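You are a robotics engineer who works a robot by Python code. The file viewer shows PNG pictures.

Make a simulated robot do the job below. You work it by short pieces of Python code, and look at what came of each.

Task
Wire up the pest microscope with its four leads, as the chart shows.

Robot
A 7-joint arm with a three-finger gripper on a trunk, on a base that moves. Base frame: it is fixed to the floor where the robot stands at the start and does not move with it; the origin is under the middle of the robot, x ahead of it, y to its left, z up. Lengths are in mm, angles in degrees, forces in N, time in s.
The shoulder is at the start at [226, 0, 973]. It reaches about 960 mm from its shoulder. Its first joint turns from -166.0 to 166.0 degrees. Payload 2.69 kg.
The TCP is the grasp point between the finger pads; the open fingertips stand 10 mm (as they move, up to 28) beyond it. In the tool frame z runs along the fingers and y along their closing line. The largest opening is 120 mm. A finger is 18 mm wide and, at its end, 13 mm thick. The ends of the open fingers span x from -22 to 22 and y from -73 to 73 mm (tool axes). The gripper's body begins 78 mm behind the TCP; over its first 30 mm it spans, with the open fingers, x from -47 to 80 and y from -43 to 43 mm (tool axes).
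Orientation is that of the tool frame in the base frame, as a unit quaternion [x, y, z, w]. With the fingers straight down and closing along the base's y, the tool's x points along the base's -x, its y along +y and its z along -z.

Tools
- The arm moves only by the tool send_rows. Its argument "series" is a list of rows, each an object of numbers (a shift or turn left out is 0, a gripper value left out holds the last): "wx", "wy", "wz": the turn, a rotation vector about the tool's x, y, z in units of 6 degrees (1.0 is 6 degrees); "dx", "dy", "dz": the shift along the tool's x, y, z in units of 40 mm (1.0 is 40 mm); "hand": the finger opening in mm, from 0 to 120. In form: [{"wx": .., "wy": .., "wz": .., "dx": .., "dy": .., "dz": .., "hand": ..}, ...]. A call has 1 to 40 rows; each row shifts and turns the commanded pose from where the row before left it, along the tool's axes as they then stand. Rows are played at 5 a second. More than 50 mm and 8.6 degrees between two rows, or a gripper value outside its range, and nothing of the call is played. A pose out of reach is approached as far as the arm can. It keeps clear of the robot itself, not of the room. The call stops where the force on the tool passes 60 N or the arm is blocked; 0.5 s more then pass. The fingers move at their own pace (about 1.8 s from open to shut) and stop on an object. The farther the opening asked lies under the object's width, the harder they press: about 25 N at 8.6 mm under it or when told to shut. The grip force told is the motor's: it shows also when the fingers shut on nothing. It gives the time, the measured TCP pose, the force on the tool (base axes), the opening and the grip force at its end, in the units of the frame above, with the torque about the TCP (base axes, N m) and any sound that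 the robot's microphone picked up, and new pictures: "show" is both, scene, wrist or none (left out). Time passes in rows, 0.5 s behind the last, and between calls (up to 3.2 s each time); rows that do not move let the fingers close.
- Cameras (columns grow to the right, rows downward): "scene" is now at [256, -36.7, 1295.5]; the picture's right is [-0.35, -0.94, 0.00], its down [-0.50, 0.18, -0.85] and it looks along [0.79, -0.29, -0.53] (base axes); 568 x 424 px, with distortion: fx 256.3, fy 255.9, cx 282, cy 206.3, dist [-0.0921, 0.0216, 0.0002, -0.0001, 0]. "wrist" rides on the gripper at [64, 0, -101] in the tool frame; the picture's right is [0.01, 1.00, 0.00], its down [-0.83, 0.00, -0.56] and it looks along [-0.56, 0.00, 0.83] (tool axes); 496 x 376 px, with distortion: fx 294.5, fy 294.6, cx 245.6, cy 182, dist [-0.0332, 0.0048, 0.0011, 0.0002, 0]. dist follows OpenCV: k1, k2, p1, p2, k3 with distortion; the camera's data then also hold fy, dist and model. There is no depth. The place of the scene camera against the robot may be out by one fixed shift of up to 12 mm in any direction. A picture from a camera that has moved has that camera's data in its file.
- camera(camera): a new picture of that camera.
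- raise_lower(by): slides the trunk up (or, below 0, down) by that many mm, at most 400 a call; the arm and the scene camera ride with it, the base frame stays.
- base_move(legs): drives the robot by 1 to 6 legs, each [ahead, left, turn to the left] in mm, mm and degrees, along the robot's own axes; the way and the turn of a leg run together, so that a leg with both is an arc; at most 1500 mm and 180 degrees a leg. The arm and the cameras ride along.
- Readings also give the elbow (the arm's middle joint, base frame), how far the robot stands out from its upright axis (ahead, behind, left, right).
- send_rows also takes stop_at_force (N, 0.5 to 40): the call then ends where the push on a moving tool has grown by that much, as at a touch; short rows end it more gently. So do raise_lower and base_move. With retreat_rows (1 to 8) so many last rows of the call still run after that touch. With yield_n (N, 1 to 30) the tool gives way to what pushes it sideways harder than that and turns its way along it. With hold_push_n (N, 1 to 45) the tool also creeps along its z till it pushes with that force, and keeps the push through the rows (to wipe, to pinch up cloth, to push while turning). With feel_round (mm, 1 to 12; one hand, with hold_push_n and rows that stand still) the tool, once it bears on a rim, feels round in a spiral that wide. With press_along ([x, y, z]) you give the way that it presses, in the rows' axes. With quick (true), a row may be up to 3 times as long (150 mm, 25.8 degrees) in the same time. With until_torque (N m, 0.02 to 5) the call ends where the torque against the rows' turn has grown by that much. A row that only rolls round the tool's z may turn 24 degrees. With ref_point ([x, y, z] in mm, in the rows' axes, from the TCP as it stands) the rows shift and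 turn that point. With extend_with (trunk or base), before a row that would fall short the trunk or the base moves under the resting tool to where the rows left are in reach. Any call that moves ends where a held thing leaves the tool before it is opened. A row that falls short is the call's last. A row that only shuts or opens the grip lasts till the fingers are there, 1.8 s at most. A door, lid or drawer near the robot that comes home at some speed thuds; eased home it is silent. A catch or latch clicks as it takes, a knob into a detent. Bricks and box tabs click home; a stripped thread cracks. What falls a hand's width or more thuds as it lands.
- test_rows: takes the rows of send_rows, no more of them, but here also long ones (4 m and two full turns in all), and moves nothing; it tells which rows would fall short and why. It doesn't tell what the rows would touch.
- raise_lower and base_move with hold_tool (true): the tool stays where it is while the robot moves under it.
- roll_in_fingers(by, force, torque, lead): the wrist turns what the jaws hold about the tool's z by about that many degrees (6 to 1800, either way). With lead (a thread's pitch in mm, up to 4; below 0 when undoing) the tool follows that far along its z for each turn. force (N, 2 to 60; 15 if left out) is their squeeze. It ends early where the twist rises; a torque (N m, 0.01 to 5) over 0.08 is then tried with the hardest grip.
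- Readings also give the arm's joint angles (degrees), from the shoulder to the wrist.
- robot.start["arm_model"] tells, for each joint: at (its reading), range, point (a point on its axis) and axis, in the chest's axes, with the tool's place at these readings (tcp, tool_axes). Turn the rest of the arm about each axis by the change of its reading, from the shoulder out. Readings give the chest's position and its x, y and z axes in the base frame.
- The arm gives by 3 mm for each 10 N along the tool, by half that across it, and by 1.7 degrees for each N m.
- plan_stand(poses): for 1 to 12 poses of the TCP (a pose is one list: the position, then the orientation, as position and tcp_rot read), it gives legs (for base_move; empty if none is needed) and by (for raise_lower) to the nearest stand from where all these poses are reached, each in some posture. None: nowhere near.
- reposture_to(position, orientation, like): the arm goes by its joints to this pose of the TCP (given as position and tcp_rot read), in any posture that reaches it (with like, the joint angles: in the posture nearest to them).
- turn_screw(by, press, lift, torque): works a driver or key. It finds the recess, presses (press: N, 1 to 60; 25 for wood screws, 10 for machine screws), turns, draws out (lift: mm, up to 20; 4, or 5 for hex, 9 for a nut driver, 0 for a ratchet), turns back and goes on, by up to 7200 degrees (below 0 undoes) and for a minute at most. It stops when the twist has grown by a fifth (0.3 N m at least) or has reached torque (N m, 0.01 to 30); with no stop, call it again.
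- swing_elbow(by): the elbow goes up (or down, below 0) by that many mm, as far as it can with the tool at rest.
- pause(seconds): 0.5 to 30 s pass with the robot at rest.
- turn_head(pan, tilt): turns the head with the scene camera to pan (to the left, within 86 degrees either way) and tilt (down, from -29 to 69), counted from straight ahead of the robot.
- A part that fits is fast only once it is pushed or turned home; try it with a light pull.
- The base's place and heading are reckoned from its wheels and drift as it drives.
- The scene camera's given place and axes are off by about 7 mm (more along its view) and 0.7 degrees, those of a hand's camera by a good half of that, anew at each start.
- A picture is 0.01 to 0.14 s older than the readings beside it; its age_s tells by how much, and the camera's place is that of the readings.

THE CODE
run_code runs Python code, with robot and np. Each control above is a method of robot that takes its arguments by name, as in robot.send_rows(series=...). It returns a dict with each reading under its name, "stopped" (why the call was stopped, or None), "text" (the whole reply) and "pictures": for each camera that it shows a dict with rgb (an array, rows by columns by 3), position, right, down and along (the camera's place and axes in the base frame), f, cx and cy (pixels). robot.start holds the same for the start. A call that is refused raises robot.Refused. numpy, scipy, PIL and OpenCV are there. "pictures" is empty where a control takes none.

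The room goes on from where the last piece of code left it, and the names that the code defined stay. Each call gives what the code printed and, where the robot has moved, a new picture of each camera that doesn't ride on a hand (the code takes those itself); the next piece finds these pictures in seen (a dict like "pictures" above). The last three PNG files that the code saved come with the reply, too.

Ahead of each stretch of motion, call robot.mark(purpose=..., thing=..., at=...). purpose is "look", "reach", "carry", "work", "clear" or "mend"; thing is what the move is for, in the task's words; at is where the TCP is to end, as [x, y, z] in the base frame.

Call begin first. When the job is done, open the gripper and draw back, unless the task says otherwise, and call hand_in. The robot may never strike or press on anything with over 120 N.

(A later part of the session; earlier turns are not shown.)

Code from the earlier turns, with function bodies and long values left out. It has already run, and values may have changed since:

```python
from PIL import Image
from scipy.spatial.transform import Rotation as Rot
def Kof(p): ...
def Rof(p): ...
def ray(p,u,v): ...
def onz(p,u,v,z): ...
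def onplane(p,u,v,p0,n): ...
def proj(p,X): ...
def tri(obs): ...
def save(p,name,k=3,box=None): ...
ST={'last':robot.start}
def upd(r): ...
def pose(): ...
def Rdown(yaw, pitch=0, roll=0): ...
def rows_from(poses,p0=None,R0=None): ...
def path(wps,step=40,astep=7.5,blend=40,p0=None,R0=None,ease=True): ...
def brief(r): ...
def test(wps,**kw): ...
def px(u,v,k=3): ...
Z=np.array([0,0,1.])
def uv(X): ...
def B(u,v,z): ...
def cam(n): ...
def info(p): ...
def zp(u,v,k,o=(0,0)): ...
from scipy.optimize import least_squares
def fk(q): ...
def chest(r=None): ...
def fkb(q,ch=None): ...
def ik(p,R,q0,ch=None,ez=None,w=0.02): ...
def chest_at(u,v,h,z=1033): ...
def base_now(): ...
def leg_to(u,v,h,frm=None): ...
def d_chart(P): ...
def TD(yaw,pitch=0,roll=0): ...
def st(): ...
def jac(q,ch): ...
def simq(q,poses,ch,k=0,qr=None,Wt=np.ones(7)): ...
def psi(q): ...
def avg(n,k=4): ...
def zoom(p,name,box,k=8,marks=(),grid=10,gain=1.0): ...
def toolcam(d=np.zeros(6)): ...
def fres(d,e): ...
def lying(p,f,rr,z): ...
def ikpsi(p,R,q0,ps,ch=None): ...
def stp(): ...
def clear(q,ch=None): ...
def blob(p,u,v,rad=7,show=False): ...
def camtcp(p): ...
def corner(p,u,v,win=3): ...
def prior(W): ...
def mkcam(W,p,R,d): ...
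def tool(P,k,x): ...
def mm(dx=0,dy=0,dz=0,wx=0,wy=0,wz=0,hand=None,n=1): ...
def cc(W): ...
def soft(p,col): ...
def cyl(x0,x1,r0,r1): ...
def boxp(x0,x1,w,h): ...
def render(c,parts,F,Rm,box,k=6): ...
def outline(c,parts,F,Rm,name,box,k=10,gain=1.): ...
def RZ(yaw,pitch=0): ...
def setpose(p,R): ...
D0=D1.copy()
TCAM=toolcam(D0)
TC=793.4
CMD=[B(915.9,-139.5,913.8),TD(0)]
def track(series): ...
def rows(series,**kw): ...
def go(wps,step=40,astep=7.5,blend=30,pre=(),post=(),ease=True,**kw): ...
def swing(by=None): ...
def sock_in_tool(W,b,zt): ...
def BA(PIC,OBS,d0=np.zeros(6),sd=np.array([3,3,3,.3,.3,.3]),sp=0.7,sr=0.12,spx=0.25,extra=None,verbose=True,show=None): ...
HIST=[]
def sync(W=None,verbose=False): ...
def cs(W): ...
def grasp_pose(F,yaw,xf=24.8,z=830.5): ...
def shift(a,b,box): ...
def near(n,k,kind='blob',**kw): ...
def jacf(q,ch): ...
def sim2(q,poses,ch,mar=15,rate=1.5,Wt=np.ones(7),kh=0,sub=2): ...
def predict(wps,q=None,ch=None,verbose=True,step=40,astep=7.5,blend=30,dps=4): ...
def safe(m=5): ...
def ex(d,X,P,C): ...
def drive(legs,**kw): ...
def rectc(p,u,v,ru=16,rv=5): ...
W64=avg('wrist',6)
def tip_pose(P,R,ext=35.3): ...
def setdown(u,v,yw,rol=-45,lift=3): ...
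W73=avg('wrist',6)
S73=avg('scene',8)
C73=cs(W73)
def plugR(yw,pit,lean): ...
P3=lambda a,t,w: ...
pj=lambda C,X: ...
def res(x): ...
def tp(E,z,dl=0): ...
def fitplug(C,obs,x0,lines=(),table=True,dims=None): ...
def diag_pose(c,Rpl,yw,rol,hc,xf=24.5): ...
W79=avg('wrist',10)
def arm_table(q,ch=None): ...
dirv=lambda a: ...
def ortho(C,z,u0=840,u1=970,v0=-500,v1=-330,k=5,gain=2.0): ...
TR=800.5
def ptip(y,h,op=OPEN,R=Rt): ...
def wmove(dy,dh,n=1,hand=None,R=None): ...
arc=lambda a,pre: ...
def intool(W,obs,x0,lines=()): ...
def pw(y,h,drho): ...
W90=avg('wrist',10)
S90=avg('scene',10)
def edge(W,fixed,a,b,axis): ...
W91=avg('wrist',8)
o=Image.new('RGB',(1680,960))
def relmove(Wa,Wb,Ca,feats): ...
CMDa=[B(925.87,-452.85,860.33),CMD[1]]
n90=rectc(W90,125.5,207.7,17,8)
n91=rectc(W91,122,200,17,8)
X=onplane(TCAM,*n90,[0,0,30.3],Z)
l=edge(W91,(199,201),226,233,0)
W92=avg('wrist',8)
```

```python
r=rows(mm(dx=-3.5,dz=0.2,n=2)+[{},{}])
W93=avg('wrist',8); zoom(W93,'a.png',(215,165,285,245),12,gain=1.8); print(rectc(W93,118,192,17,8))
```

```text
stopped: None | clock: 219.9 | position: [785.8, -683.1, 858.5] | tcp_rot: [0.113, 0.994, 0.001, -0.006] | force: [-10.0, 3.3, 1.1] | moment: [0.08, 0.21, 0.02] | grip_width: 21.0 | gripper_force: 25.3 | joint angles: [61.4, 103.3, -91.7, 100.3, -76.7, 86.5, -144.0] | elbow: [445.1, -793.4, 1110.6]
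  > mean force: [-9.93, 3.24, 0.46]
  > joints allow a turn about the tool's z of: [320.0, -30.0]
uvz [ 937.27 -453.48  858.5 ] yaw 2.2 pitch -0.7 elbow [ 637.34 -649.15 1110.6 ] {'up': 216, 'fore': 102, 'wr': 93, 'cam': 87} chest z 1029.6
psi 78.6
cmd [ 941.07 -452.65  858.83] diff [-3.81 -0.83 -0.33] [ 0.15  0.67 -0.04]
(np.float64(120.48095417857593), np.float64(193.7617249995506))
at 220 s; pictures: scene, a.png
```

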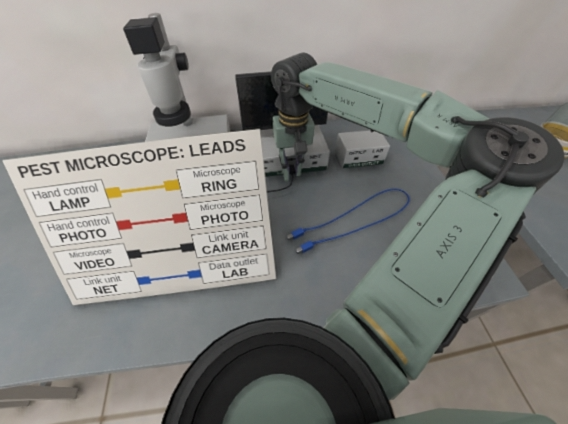

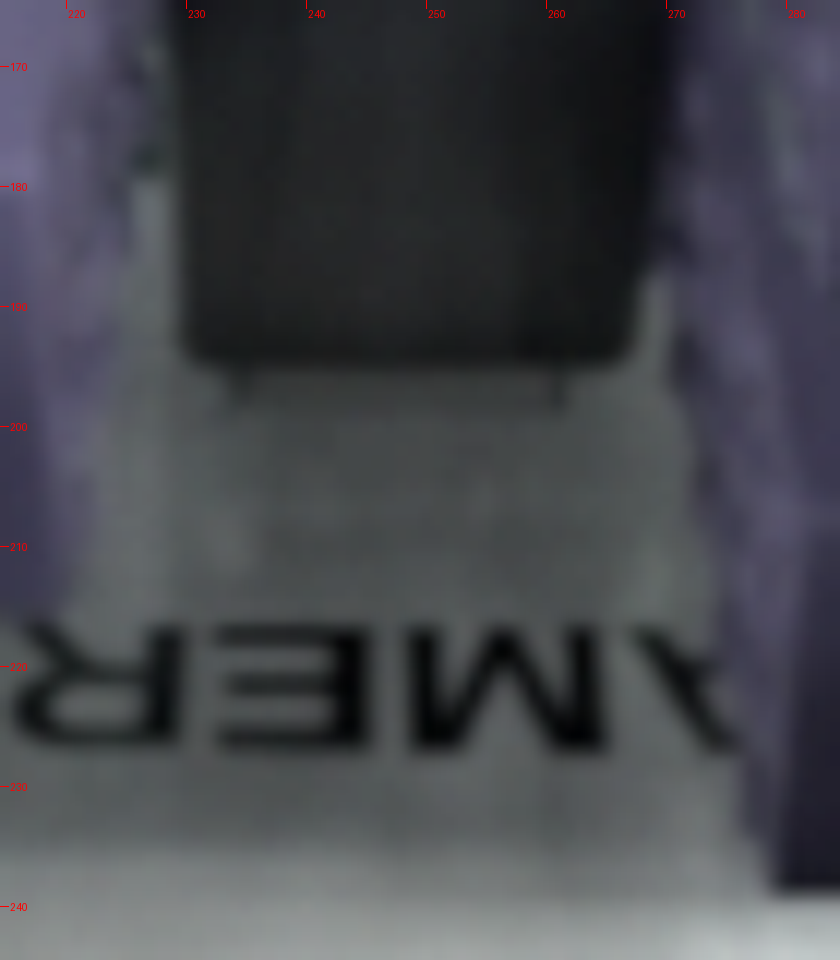

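```python
r=rows(mm(dx=-8.3,dz=0.3,n=3)+[{},{}])
print([l for l in r['text'].split('\n') if 'heard' in l])
W94=avg('wrist',8); zoom(W94,'a.png',(215,165,285,245),12,gain=1.8); print(rectc(W94,116,188,17,8))
```

```text
stopped: None | clock: 221.0 | position: [790.7, -684.4, 857.7] | tcp_rot: [0.113, 0.994, 0.001, -0.01] | force: [-18.5, 4.9, -2.5] | moment: [0.11, 0.41, 0.0] | grip_width: 21.0 | gripper_force: 24.9 | joint angles: [60.2, 103.1, -92.2, 98.7, -76.7, 87.0, -144.5] | elbow: [450.4, -790.5, 1106.5]
  > mean force: [-17.57, 2.98, -1.63]
  > joints allow a turn about the tool's z of: [320.0, -20.0]
  > heard: snap
uvz [ 942.33 -453.45  857.7 ] yaw 2.2 pitch -1.2 elbow [ 641.7  -644.96 1106.5 ] {'up': 213, 'fore': 104, 'wr': 99, 'cam': 92} chest z 1029.6
psi 78.6
cmd [ 949.37 -452.33  858.52] diff [-7.03 -1.12 -0.82] [ 0.2   1.12 -0.04]
['heard: snap']
(np.float64(117.3900484405541), np.float64(187.94890796294723))
at 221 s; pictures: scene, a.png
```

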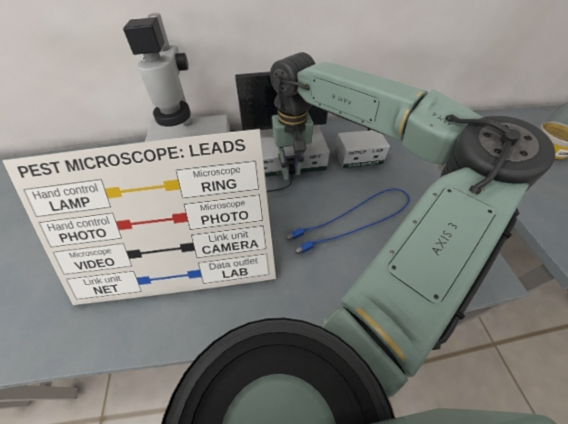

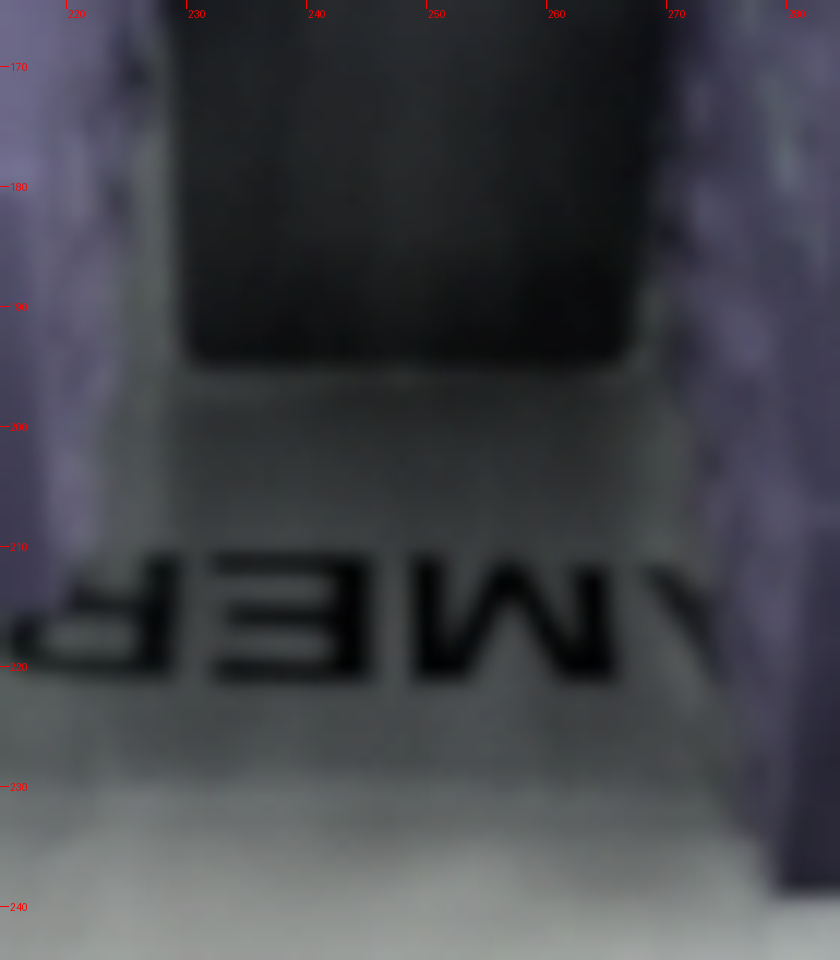

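```python
r=rows(mm(dx=8.3,n=2)+[{},{}])
W95=avg('wrist',8); zoom(W95,'a.png',(215,165,285,245),12,gain=1.8); print(rectc(W95,116,188,17,8))
S95=avg('scene',8); zoom(S95,'b.png',(275,215,330,265),18,gain=1.5,grid=5)
```

```text
stopped: None | clock: 221.9 | position: [790.8, -683.3, 855.7] | tcp_rot: [0.113, 0.994, 0.001, 0.0] | force: [4.6, -0.2, -4.7] | moment: [-0.02, 0.06, -0.01] | grip_width: 21.0 | gripper_force: 25.1 | joint angles: [61.3, 103.1, -91.9, 100.2, -77.4, 85.9, -143.8] | elbow: [444.4, -794.0, 1111.1]
  > mean force: [4.49, -1.12, -5.81]
  > joints allow a turn about the tool's z of: [320.0, -30.0]
uvz [ 942.14 -452.36  855.7 ] yaw 2.2 pitch -0.0 elbow [ 636.82 -649.91 1111.1 ] {'up': 214, 'fore': 103, 'wr': 96, 'cam': 92} chest z 1028.8
psi 78.7
cmd [ 941.07 -452.65  858.53] diff [ 1.07  0.29 -2.83] [ 0.08 -0.02 -0.04]
(np.float64(117.28695394587812), np.float64(188.08261165031627))
at 222 s; pictures: scene, a.png, b.png
```

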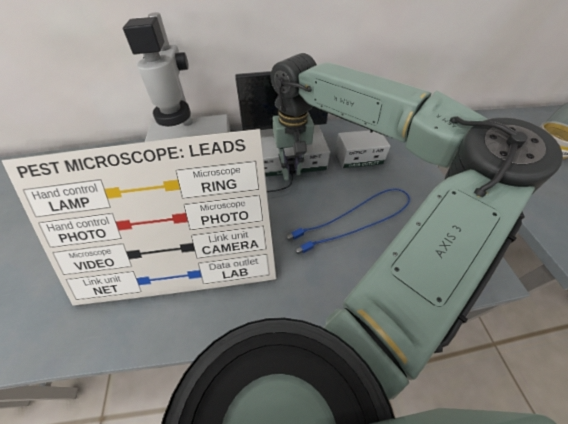

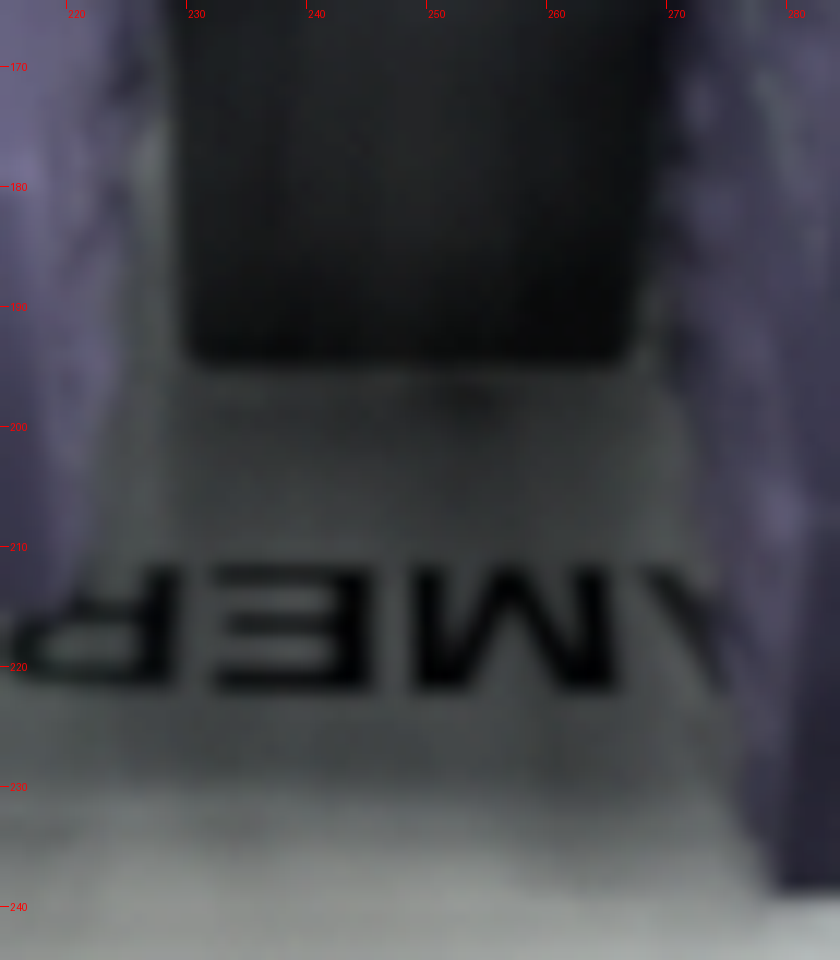

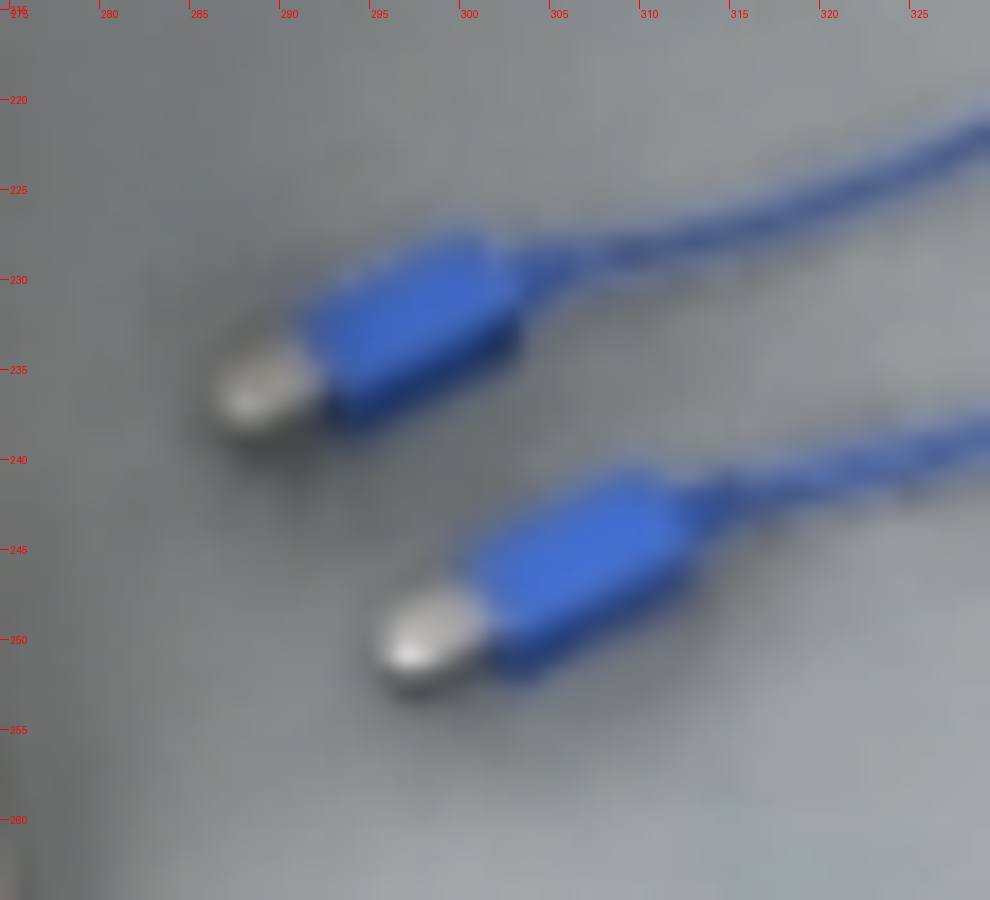

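```python
def fitbox(views,x0,free=(0,1,2,3,4,5,6)):
    # x: u,v,yaw,L,Wy,H,lean
    x0=np.array(x0,float)
    def pts(x,abc):
        R=plugR(x[2],0,x[6]);d=np.array([x[3],x[4],x[5]])/2
        cs_=R.apply(np.array([[a,b,c] for a in(-1,1) for b in(-1,1) for c in(-1,1)])*d)
        return B(x[0],x[1],TC-cs_[:,2].min())+R.apply(np.array(abc)*d)
    def res(y):
        x=x0.copy();x[list(free)]=y
        return np.concatenate([pj(C,pts(x,abc))-np.array(o) for C,obs in views for abc,o in obs])
    s=least_squares(res,x0[list(free)]);x=x0.copy();x[list(free)]=s.x;print(x.round(1),s.fun.round(1));return x,pts
b1=[((1,1,1),(23,13)),((1,-1,1),(37.5,4.5)),((-1,-1,1),(65,45.5)),((-1,1,1),(51,54.5)),((1,-1,-1),(50,3.5)),((-1,-1,-1),(76,42))]
x1,pf=fitbox([(C73,b1)],[765,-440,105,28,14,14,0],free=range(6))
x1b,pf=fitbox([(C73,b1)],x1)
b2=[((-1,-1,1),(20.5,69)),((-1,1,1),(8.5,77)),((1,-1,-1),(6,29)),((-1,-1,-1),(33,65.5))]
x2,pf=fitbox([(C73,b2)],[731,-455,105,28,14,14,0],free=range(6))
zoom(W79,'a.png',(0,0,70,60),12,gain=1.6)
for n,c in [('w',[(111.3,194.2),(136.5,194.4),(130.5,204.5),(104.7,204.3)])]:
    C91=mkcam(W91,B(932.9,-452.3,858.7),TD(2.2),D0)
    print([uv(onplane(C91,*p_,B(968.3,-522,828),dirv(0.8))) for p_ in c])
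```

```text
[ 767.1 -439.8  112.3   27.    12.6   14.9    0. ] [-0.4  0.4 -0.1 -0.1  0.3  0.3  0.1 -0.9  0.2 -0.1 -0.2  0.4]
[ 767.  -439.8  112.2   27.    12.8   14.4   -1.5] [-0.3  0.4 -0.1 -0.   0.3  0.3  0.1 -0.9  0.2 -0.3 -0.2  0.4]
[ 729.4 -454.8  112.7   27.    12.3   14.7    0. ] [ 0.3  0.6 -0.2 -0.3 -0.2  0.1  0.1 -0.4]
[array([ 968.41, -530.  ,  823.64]), array([ 968.21, -515.53,  823.32]), array([ 968.22, -515.95,  832.74]), array([ 968.41, -530.09,  833.04])]
at 222 s; pictures: a.png
```

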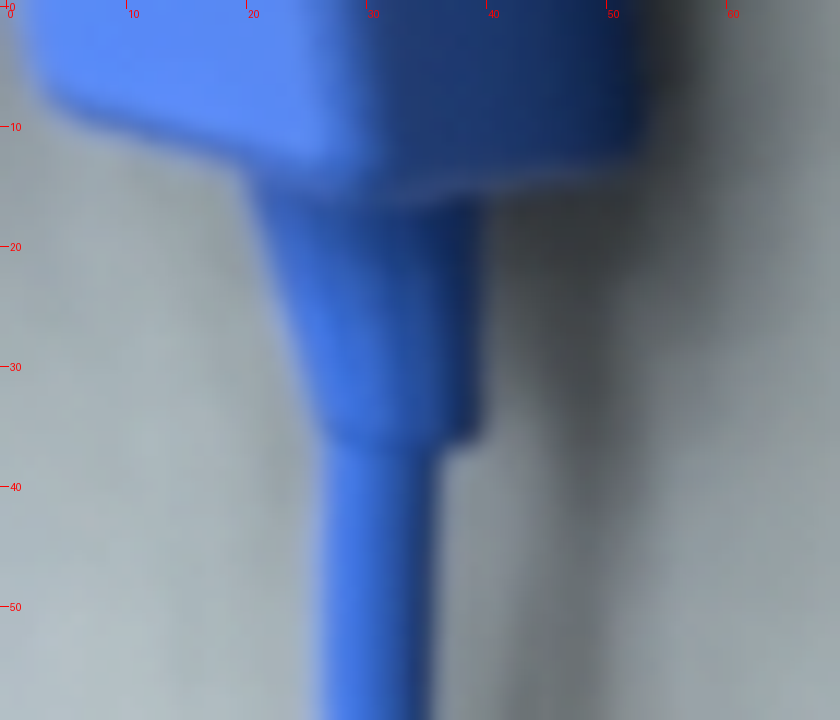

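```python
q0=np.array(ST['last']['joint angles'])
def flip(q): 
    x=q.copy();x[4]+=180;x[5]*=-1;x[6]=(x[6]+360)%360-180;return x
# flipped postures for the blue work
for name,p,R in [('plug1',B(758,-456,843),TD(112.3,0,-6)),('plug2',B(746,-461,843),TD(112.7,0,6)),('NET',B(935,-522,860),TD(1)),('LAB',B(938,-715,860),TD(1))]:
    for ps in (70,80,90):
        qi=flip(q0); qi[6]=35-(112 if 'plug' in name else 0)
        x,e=ikpsi(p,R,qi,ps); print(name,ps,x.round(),{k:round(float(v)) for k,v in clear(x).items()},np.round(e,2))
print('LAB from scene', uv(onplane(S73,376,155.7,B(972,-700,828),dirv(0.8))),'NET',uv(onplane(S90,314.3,162.3,B(968.3,-522,828),dirv(0.8))))
```

```text
plug1 70 [ 91. 112. -88. 139. 103. -69. -65.] {'up': 254, 'fore': 68, 'wr': 18, 'cam': 154} 0.0
plug1 80 [ 91. 102. -85. 139.  99. -78. -64.] {'up': 254, 'fore': 68, 'wr': 18, 'cam': 154} 0.0
plug1 90 [ 90.  93. -82. 139.  95. -88. -62.] {'up': 252, 'fore': 68, 'wr': 18, 'cam': 154} 0.0
plug2 70 [ 84. 112. -90. 134. 108. -81. -65.] {'up': 254, 'fore': 39, 'wr': 13, 'cam': 152} 0.0
plug2 80 [ 84. 102. -86. 134. 104. -89. -63.] {'up': 251, 'fore': 39, 'wr': 13, 'cam': 152} 0.0
plug2 90 [ 83.  93. -83. 134. 100. -98. -61.] {'up': 246, 'fore': 39, 'wr': 13, 'cam': 152} 0.0
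NET 70 [ 67. 110. -98.  98. 109. -80.  27.] {'up': 235, 'fore': 146, 'wr': 131, 'cam': 135} 0.0
NET 80 [ 68. 102. -91.  98. 102. -87.  29.] {'up': 228, 'fore': 147, 'wr': 131, 'cam': 135} 0.0
NET 90 [ 67.  95. -84.  98.  96. -95.  30.] {'up': 220, 'fore': 146, 'wr': 131, 'cam': 135} 0.0
LAB 70 [  72.  107. -102.   74.  110.  -83.   -2.] {'up': 240, 'fore': 292, 'wr': 298, 'cam': 318} 0.0
LAB 80 [ 73. 101. -94.  74. 102. -89.  -0.] {'up': 237, 'fore': 294, 'wr': 298, 'cam': 318} 0.0
LAB 90 [ 73.  95. -86.  74.  94. -95.   1.] {'up': 231, 'fore': 295, 'wr': 298, 'cam': 318} 0.0
LAB from scene [ 972.23 -716.53  835.09] NET [ 968.46 -533.48  836.66]
at 222 s; pictures: none, as the robot has not moved
```

```python
def sweep(qa,qb):
    pa=fkb(qa)[0];pb=fkb(qb)[0];dev=0;mins={};ext=[]
    for t in np.linspace(0,1,41):
        q=qa+(qb-qa)*t;p,R,pts=fkb(q);d=pb-pa;s=np.clip((p-pa)@d/max(d@d,1e-6),0,1);dev=max(dev,np.linalg.norm(p-pa-s*d))
        for k,v in clear(q).items(): mins[k]=min(mins.get(k,1e9),round(v))
        ext.append(uv(p))
    ext=np.array(ext);print('dev %.0f'%dev,mins,'u',ext[:,0].min().round(),ext[:,0].max().round(),'v',ext[:,1].min().round(),ext[:,1].max().round(),'z',ext[:,2].min().round(),ext[:,2].max().round())
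for (pA,pit,pB,pitB) in [((900,-620,940),0,(780,-590,930),0),((900,-640,960),30,(850,-600,960),30),((900,-660,980),40,(870,-620,980),40)]:
    RA=Rot.from_rotvec(-dirv(105)*pit,degrees=True)*TD(5)
    qa=predict([(CMD[0]+B(-15,0,50)-B(0,0,0),CMD[1],30),(B(*pA),RA,19)])
    RB=Rot.from_rotvec(-dirv(110)*pitB,degrees=True)*TD(100)
    qi=flip(qa);qi[6]=-70
    qb,e=ikpsi(B(*pB),RB,qi,78);print(qb.round(),e,uv(RA.apply([0,0,1])));sweep(qa,qb)
```

```text
end [  77.   99.  -78.   92.  -80.  102. -167.] psi 92 min {'up': 218, 'fore': 104, 'wr': 85, 'cam': 69, 'lim': 5, 'err': 0, 'worst': 104}
[ 97. 109. -80. 117. 112. -90. -77.] 1.8903355263013136e-13 [ 0.  0. -1.]
dev 328 {'up': 242, 'fore': 192, 'wr': 125, 'cam': 105} u 780.0 1060.0 v -642.0 -428.0 z 930.0 1206.0
end [  92.   86.  -66.  107.  -87.   84. -170.] psi 108 min {'up': 218, 'fore': 104, 'wr': 85, 'cam': 69, 'lim': 2, 'err': 0, 'worst': 104}
[106. 109. -80. 118. 115. -60. -87.] 2.636608216998805e-13 [ 0.48  0.13 -0.87]
dev 288 {'up': 251, 'fore': 244, 'wr': 135, 'cam': 132} u 850.0 990.0 v -654.0 -484.0 z 960.0 1224.0
end [  95.   80.  -61.  108.  -89.   80. -175.] psi 116 min {'up': 219, 'fore': 105, 'wr': 85, 'cam': 69, 'lim': -3, 'err': 0, 'worst': 105}
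[108. 109. -81. 115. 121. -50. -95.] 1.0165019693332568e-11 [ 0.62  0.17 -0.77]
dev 272 {'up': 251, 'fore': 274, 'wr': 162, 'cam': 159} u 870.0 975.0 v -677.0 -516.0 z 980.0 1237.0
at 222 s; pictures: none, as the robot has not moved
```

```python
def arm_for_wrist(Wp,ps,qi):
    def f(x):
        q=np.r_[x,qi[4:]];return [*(fkb(q)[2][5]-Wp),psi(q)-ps]
    return np.r_[least_squares(f,qi[:4]).x,qi[4:]]
MON=np.array([B(u_,v_,z_) for u_ in(1030,1060) for v_ in np.arange(-585,-345,20) for z_ in np.arange(880,1061,20)])
def handpts(q):
    p,R,_=fkb(q);return p+R.apply([[0,0,30],[-47,43,-78],[-47,-43,-78],[90,25,-101],[90,-25,-101],[90,0,-128]])
def sweep2(qa,qb):
    sweep(qa,qb)
    H=np.vstack([handpts(qa+(qb-qa)*t) for t in np.linspace(0,1,41)])
    print('   hand: chart %.0f monitor %.0f umax %.0f zmin %.0f'%(d_chart(H).min(),np.linalg.norm(H[:,None]-MON[None],axis=2).min(),max(uv(h)[0] for h in H),H[:,2].min()))
for (a5,a6,b5,b6) in [(-77,45,103,-45),(-50,50,75,-50),(-35,55,60,-55),(-20,60,50,-60)]:
    qa=arm_for_wrist(B(770,-680,1110),76,np.array([80,105,-85,110,a5,a6,-135.]))
    qb=arm_for_wrist(B(715,-620,1110),76,np.array([90,105,-85,125,b5,b6,-60.]))
    print(qa.round(),qb.round(),'A',uv(fkb(qa)[0]).round(),uv(fkb(qa)[1].apply([0,0,1])),'B',uv(fkb(qb)[0]).round(),uv(fkb(qb)[1].apply([0,0,1])));sweep2(qa,qb)
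```

```text
[ 101.  107.  -90.  111.  -77.   45. -135.] [109. 108. -85. 126. 103. -45. -60.] A [ 919. -666.  928.] [ 0.63  0.06 -0.77] B [ 858. -589.  926.] [ 0.61  0.13 -0.78]
dev 180 {'up': 254, 'fore': 217, 'wr': 160, 'cam': 140} u 858.0 972.0 v -666.0 -564.0 z 926.0 1086.0
   hand: chart 139 monitor 37 umax 1001 zmin 902
[ 101.  107.  -90.  111.  -50.   50. -135.] [109. 108. -85. 126.  75. -50. -60.] A [ 891. -587.  931.] [ 0.52  0.39 -0.76] B [ 870. -673.  941.] [ 0.66 -0.22 -0.72]
dev 175 {'up': 254, 'fore': 217, 'wr': 159, 'cam': 133} u 870.0 972.0 v -681.0 -545.0 z 931.0 1086.0
   hand: chart 132 monitor 38 umax 1001 zmin 908
[ 101.  107.  -90.  111.  -35.   55. -135.] [109. 108. -85. 126.  60. -55. -60.] A [ 869. -542.  947.] [ 0.42  0.59 -0.69] B [ 870. -720.  964.] [ 0.66 -0.43 -0.62]
dev 167 {'up': 254, 'fore': 217, 'wr': 146, 'cam': 129} u 869.0 972.0 v -720.0 -525.0 z 947.0 1086.0
   hand: chart 129 monitor 38 umax 1002 zmin 926
[ 101.  107.  -90.  111.  -20.   60. -135.] [109. 108. -85. 126.  50. -60. -60.] A [ 848. -501.  979.] [ 0.33  0.76 -0.56] B [ 865. -753.  987.] [ 0.64 -0.56 -0.52]
dev 156 {'up': 254, 'fore': 217, 'wr': 127, 'cam': 131} u 848.0 972.0 v -753.0 -498.0 z 979.0 1086.0
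   hand: chart 130 monitor 38 umax 1002 zmin 962
at 222 s; pictures: none, as the robot has not moved
```

```python
qa0=arm_for_wrist(B(725,-715,1130),80,np.array([100,105,-85,110,-77,42,-135.]))
pA,RA,_=fkb(qa0); print(uv(pA),uv(RA.apply([0,0,1])))
pre=mm(dx=-1.2,dz=1.5)+[{'hand':29}]
p1=CMD[0]+CMD[1].apply([-1.2,0,1.5])
wps=[(p1+CMD[1].apply([3,0,-25]),CMD[1],29),(p1+CMD[1].apply([25,-20,-65]),CMD[1],25),(pA,RA,19)]
qa=predict(wps,blend=25)
qb=arm_for_wrist(B(690,-665,1115),76,np.array([100,105,-85,125,103,-42,-62.])); print(qb.round(),uv(fkb(qb)[0]))
sweep2(qa,qb)
Q=sim2(q0,path(wps,40,7.5,25,*fkb(q0)[:2]),chest()); H=np.vstack([handpts(q) for q in Q]); print('monitor',np.linalg.norm(H[:,None]-MON[None],axis=2).min(), 'low z', [ (uv(h).round()) for h in H if h[2]<885 and uv(h)[0]>950])
```

```text
[ 897.5  -714.69  969.82] [ 0.73  0.   -0.68]
end [ 106.   90.  -75.  111.  -89.   57. -133.] psi 99 min {'up': 217, 'fore': 106, 'wr': 88, 'cam': 73, 'lim': 17, 'err': 0, 'worst': 106}
[115. 108. -85. 123. 103. -42. -62.] [ 847.31 -654.37  940.21]
dev 201 {'up': 254, 'fore': 268, 'wr': 196, 'cam': 176} u 847.0 940.0 v -715.0 -590.0 z 940.0 1143.0
   hand: chart 175 monitor 85 umax 970 zmin 918
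monitor 43.184361275877365 low z []
at 222 s; pictures: none, as the robot has not moved
```

```python
qa0=arm_for_wrist(B(725,-715,1130),80,np.array([100,105,-85,110,-72,32,-135.]))
pA,RA,_=fkb(qa0)
wps=[(p1+CMD[1].apply([3,0,-25]),CMD[1],29),(p1+CMD[1].apply([25,-20,-65]),CMD[1],25),(pA,RA,19)]
qa=predict(wps,blend=25); assert safe(10)
qb=arm_for_wrist(B(690,-665,1115),76,np.array([100,105,-85,125,100,-39,-62.])); sweep2(qa,qb)
robot.mark(purpose='clear',thing='black plug in CAMERA',at=[float(x) for x in wps[1][0]])
r=rows(pre+rows_from(path(wps[:1],14,7.5,0,p1,CMD[1],True),p1,CMD[1]),show='wrist'); W96=r['pictures']['wrist']; save(W96,'a.png',2)
robot.mark(purpose='reach',thing='blue lead, far plug',at=[float(x) for x in B(758,-456,843)])
r=go(wps[1:],blend=25,show='wrist'); W97=r['pictures']['wrist']; save(W97,'b.png',2)
```

```text
end [ 105.   86.  -72.  111.  -89.   51. -130.] psi 104 min {'up': 217, 'fore': 106, 'wr': 88, 'cam': 73, 'lim': 17, 'err': 0, 'worst': 106}
dev 174 {'up': 254, 'fore': 268, 'wr': 201, 'cam': 179} u 857.0 941.0 v -701.0 -593.0 z 949.0 1154.0
   hand: chart 178 monitor 78 umax 971 zmin 928
stopped: None | clock: 223.7 | position: [787.7, -683.6, 882.3] | tcp_rot: [0.113, 0.994, 0.001, 0.001] | force: [0.5, 0.6, -0.5] | moment: [0.01, -0.01, 0.02] | grip_width: 29.3 | gripper_force: 0.1 | joint angles: [61.7, 104.9, -89.6, 99.9, -75.3, 87.8, -144.1] | elbow: [446.5, -790.0, 1122.5]
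  > joints allow a turn about the tool's z of: [320.0, -30.0]
uvz [ 939.23 -453.46  882.3 ] yaw 2.2 pitch 0.1 elbow [ 637.8 -645.5 1122.5] {'up': 220, 'fore': 108, 'wr': 92, 'cam': 78} chest z 1030.1
psi 78.7
cmd [ 939.28 -452.74  882.03] diff [-0.05 -0.73  0.27] [ 0.06 -0.13 -0.04]
stopped: None | clock: 226.6 | position: [705.8, -917.5, 1001.4] | tcp_rot: [0.429, 0.766, 0.152, 0.453] | force: [0.2, 0.2, 0.1] | moment: [-0.01, 0.06, -0.03] | grip_width: 19.3 | gripper_force: 0.1 | joint angles: [104.6, 86.3, -72.2, 110.4, -88.6, 50.9, -130.7] | elbow: [179.7, -788.5, 1015.7]
  > joints allow a turn about the tool's z of: [300.0, -40.0]
uvz [ 921.44 -700.65 1001.4 ] yaw -59.3 pitch 34.3 elbow [ 379.92 -713.92 1015.7 ] {'up': 255, 'fore': 309, 'wr': 267, 'cam': 244} chest z 1028.5
psi 103.4
cmd [ 922.08 -700.9  1002.04] diff [-0.64  0.25 -0.64] [ 0.29 -0.1   0.18]
at 227 s; pictures: scene, a.png, b.png
```

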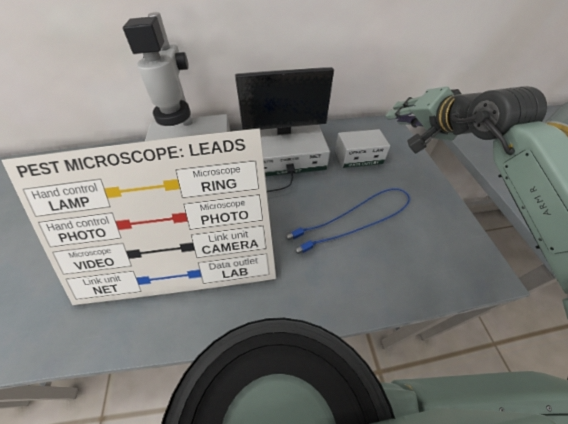

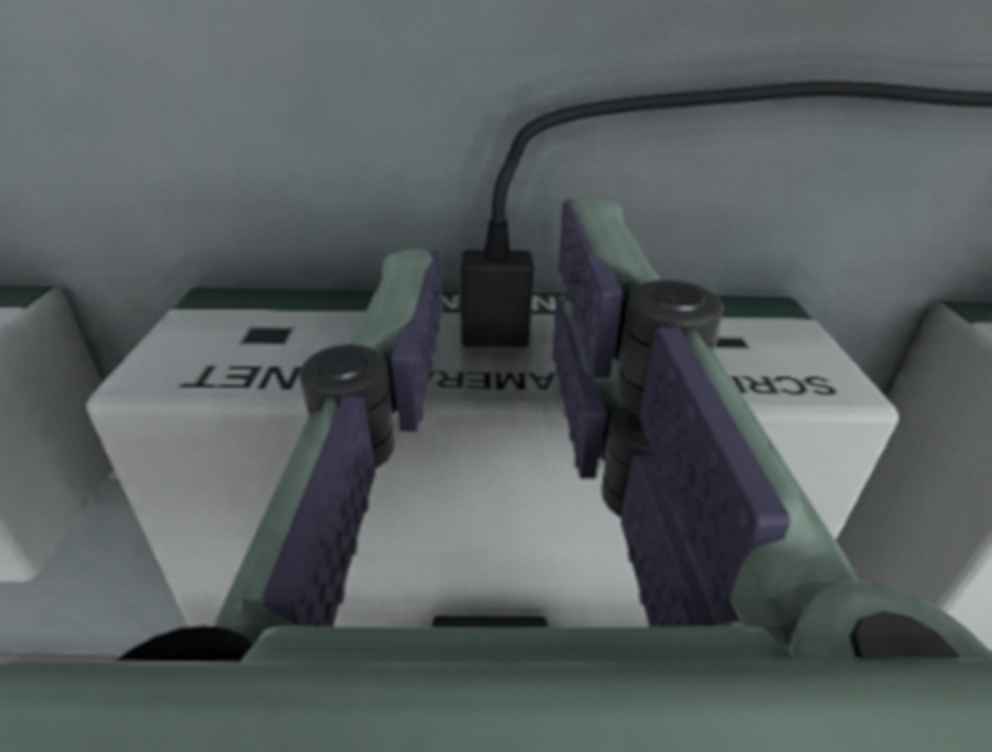

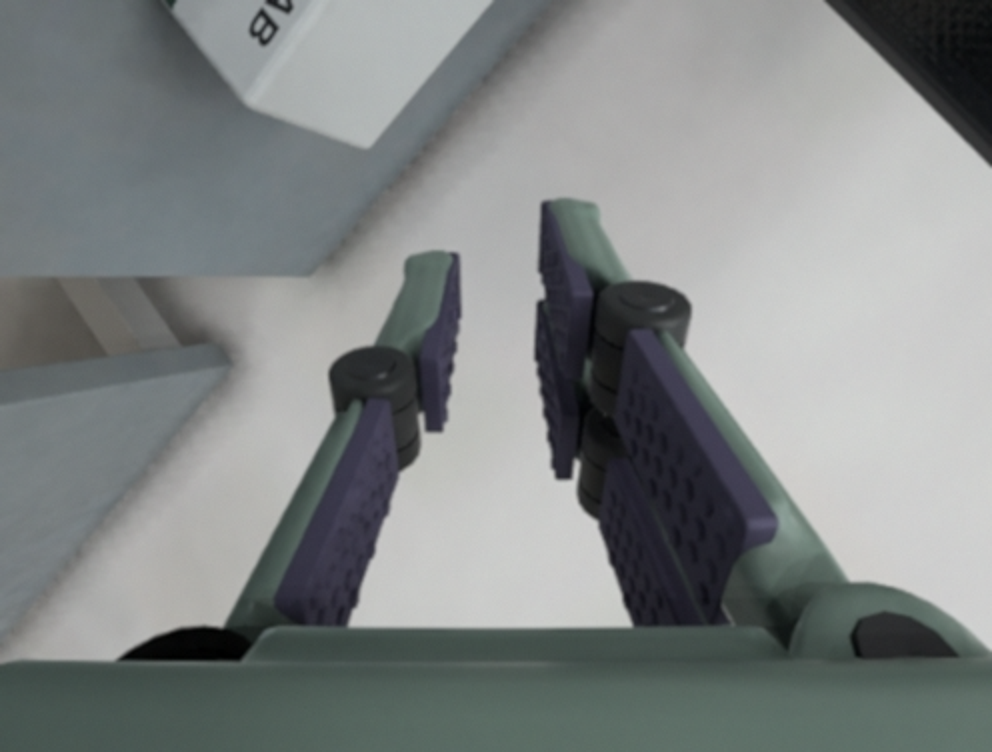

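```python
qa=np.array(ST['last']['joint angles']); sweep2(qa,qb)
pB,RB,_=fkb(qb)
try:
    r=upd(robot.reposture_to(position=[float(x) for x in pB],orientation=[float(x) for x in RB.as_quat()],like=[float(x) for x in qb]))
    brief(r); stp(); CMD[:]=[pB.copy(),RB]; HIST.clear()
    W98=avg('wrist',4); sync(W98); save(W98,'a.png',2)
except robot.Refused as e: print('refused',e)
```

```text
dev 173 {'up': 255, 'fore': 269, 'wr': 203, 'cam': 180} u 856.0 940.0 v -701.0 -596.0 z 950.0 1153.0
   hand: chart 179 monitor 79 umax 969 zmin 928
stopped: None | clock: 231.4 | position: [654.1, -860.7, 949.6] | tcp_rot: [-0.455, 0.803, -0.263, 0.281] | force: [-0.8, 0.2, -1.0] | moment: [-0.05, -0.02, -0.06] | grip_width: 19.3 | gripper_force: 0.0 | joint angles: [114.0, 103.1, -83.4, 123.2, 96.3, -43.6, -60.9] | elbow: [133.3, -754.8, 1114.6]
uvz [ 856.67 -659.37  949.6 ] yaw 79.2 pitch 12.2 elbow [ 326.31 -693.55 1114.6 ] {'up': 256, 'fore': 269, 'wr': 220, 'cam': 356} chest z 1031.5
psi 81.4
sync [ 0.52 -0.4  -0.07] [-0.05  0.07 -0.02] -> [ 856.36 -660.52  949.43]
at 231 s; pictures: scene, a.png
```

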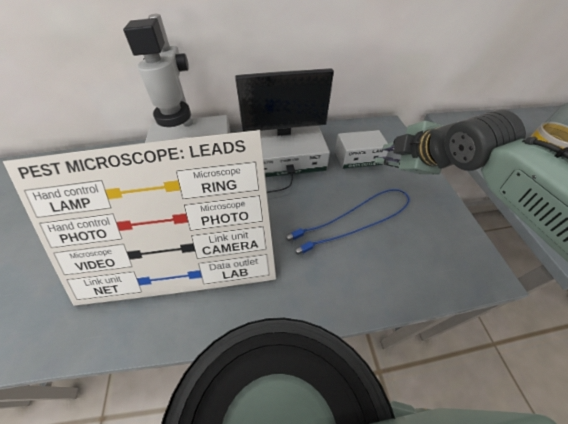

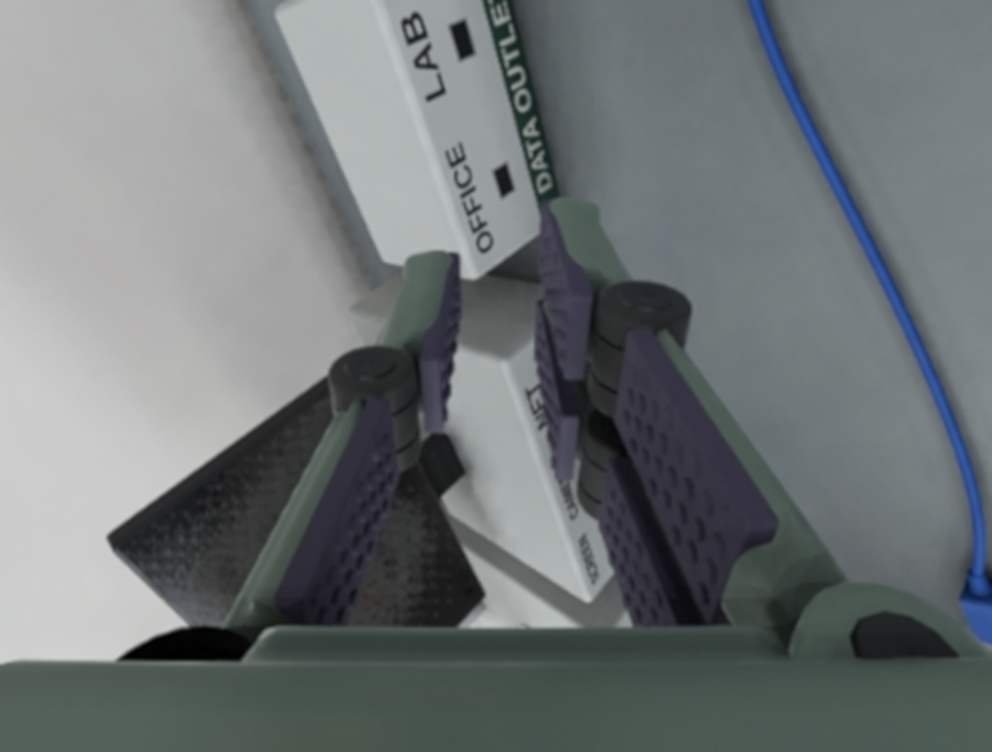

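```python
C98=cs(W98)
lab=rectc(W98,230.5,19.5,8,12); off=rectc(W98,252,90,7,10)
LABs=onz(C98,*lab,828.4); print('LAB',uv(LABs),'OFFICE',uv(onz(C98,*off,828.4)))
yw=112.4; RHO=-6; OPEN=19
Rt=TD(yw,0,RHO); rgt=dirv(yw+90); fwd=dirv(yw)
cb=B(767.1,-439.8,TR)+fwd*(13.5-24.3)
def ptipT(y,h,R=None,op=None): 
    R=R or Rt; op=op or OPEN
    return cb+rgt*y+[0,0,h]-R.apply([0,-op/2-0.1,28.3])
ph=ptipT(0,15+16); print(uv(ph))
wps=[(ph+B(10,-50,35)-B(0,0,0),TD(108,0,-10),OPEN),(ph,Rt,OPEN)]
q=predict(wps,blend=20); print(arm_table(q)); assert safe(10)
r=go(wps,blend=20)
W99=avg('wrist',10); sync(W99); zoom(W99,'a.png',(195,70,345,210),7,gain=1.3); save(W99,'b.png',2)
```

```text
LAB [ 979.79 -704.29  828.4 ] OFFICE [ 978.53 -643.6   828.4 ]
[ 759.65 -454.55  858.64]
end [ 91. 109. -85. 138. 104. -74. -65.] psi 74 min {'up': 256, 'fore': 71, 'wr': 16, 'cam': 151, 'lim': 9, 'err': 0, 'worst': 71}
[225, 283, 244, 167]
stopped: None | clock: 233.6 | position: [613.4, -636.2, 859.5] | tcp_rot: [0.75, -0.66, 0.034, -0.039] | force: [-0.3, -0.4, 0.5] | moment: [0.01, 0.02, 0.0] | grip_width: 19.3 | gripper_force: 0.0 | joint angles: [91.0, 106.7, -83.7, 138.2, 103.2, -76.3, -65.0] | elbow: [264.4, -801.6, 1136.1]
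  > joints allow a turn about the tool's z of: [50.0, -110.0]
uvz [ 758.6  -453.36  859.5 ] yaw 112.5 pitch 0.0 elbow [ 465.09 -704.38 1136.1 ] {'up': 256, 'fore': 73, 'wr': 16, 'cam': 151} chest z 1030.7
psi 76.4
cmd [ 759.65 -454.55  858.64] diff [-1.05  1.19  0.86] [0.02 0.07 0.09]
sync [-0.8  -0.05  0.72] [0.04 0.09 0.07] -> [ 758.86 -454.6   859.36]
at 234 s; pictures: scene, a.png, b.png
```

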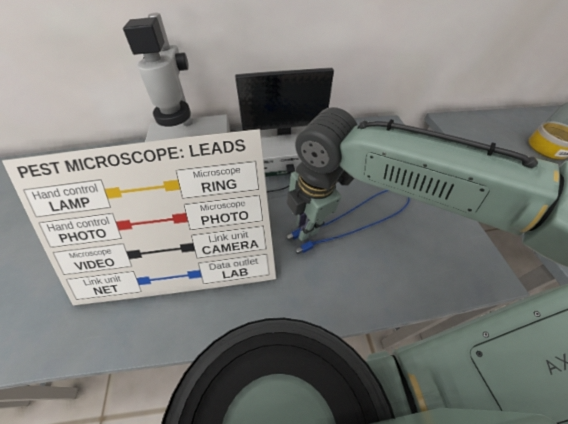

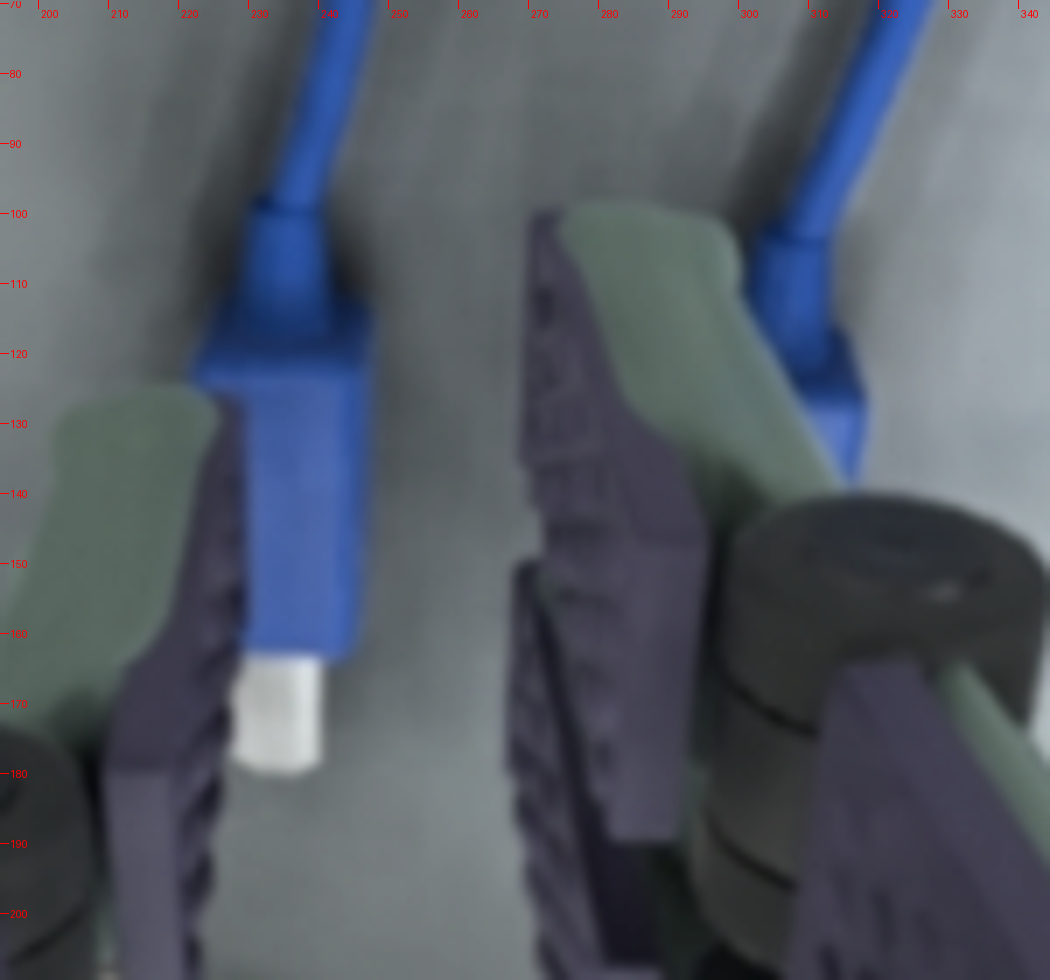

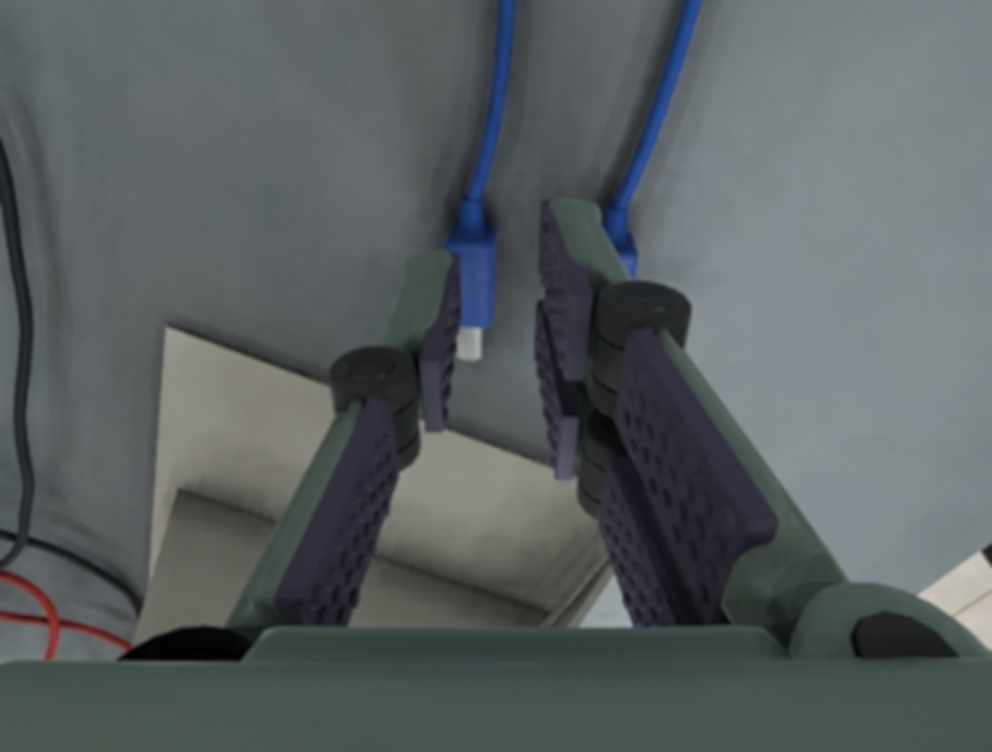

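```python
zoom(W99,'a.png',(210,90,265,190),12,gain=1.6,grid=5)
zoom(W73,'b.png',(10,0,85,65),16,gain=1.6,grid=5)
zoom(W98,'c.png',(460,270,496,330),16,gain=1.6,grid=5)
```

```text
at 234 s; pictures: a.png, b.png, c.png
```

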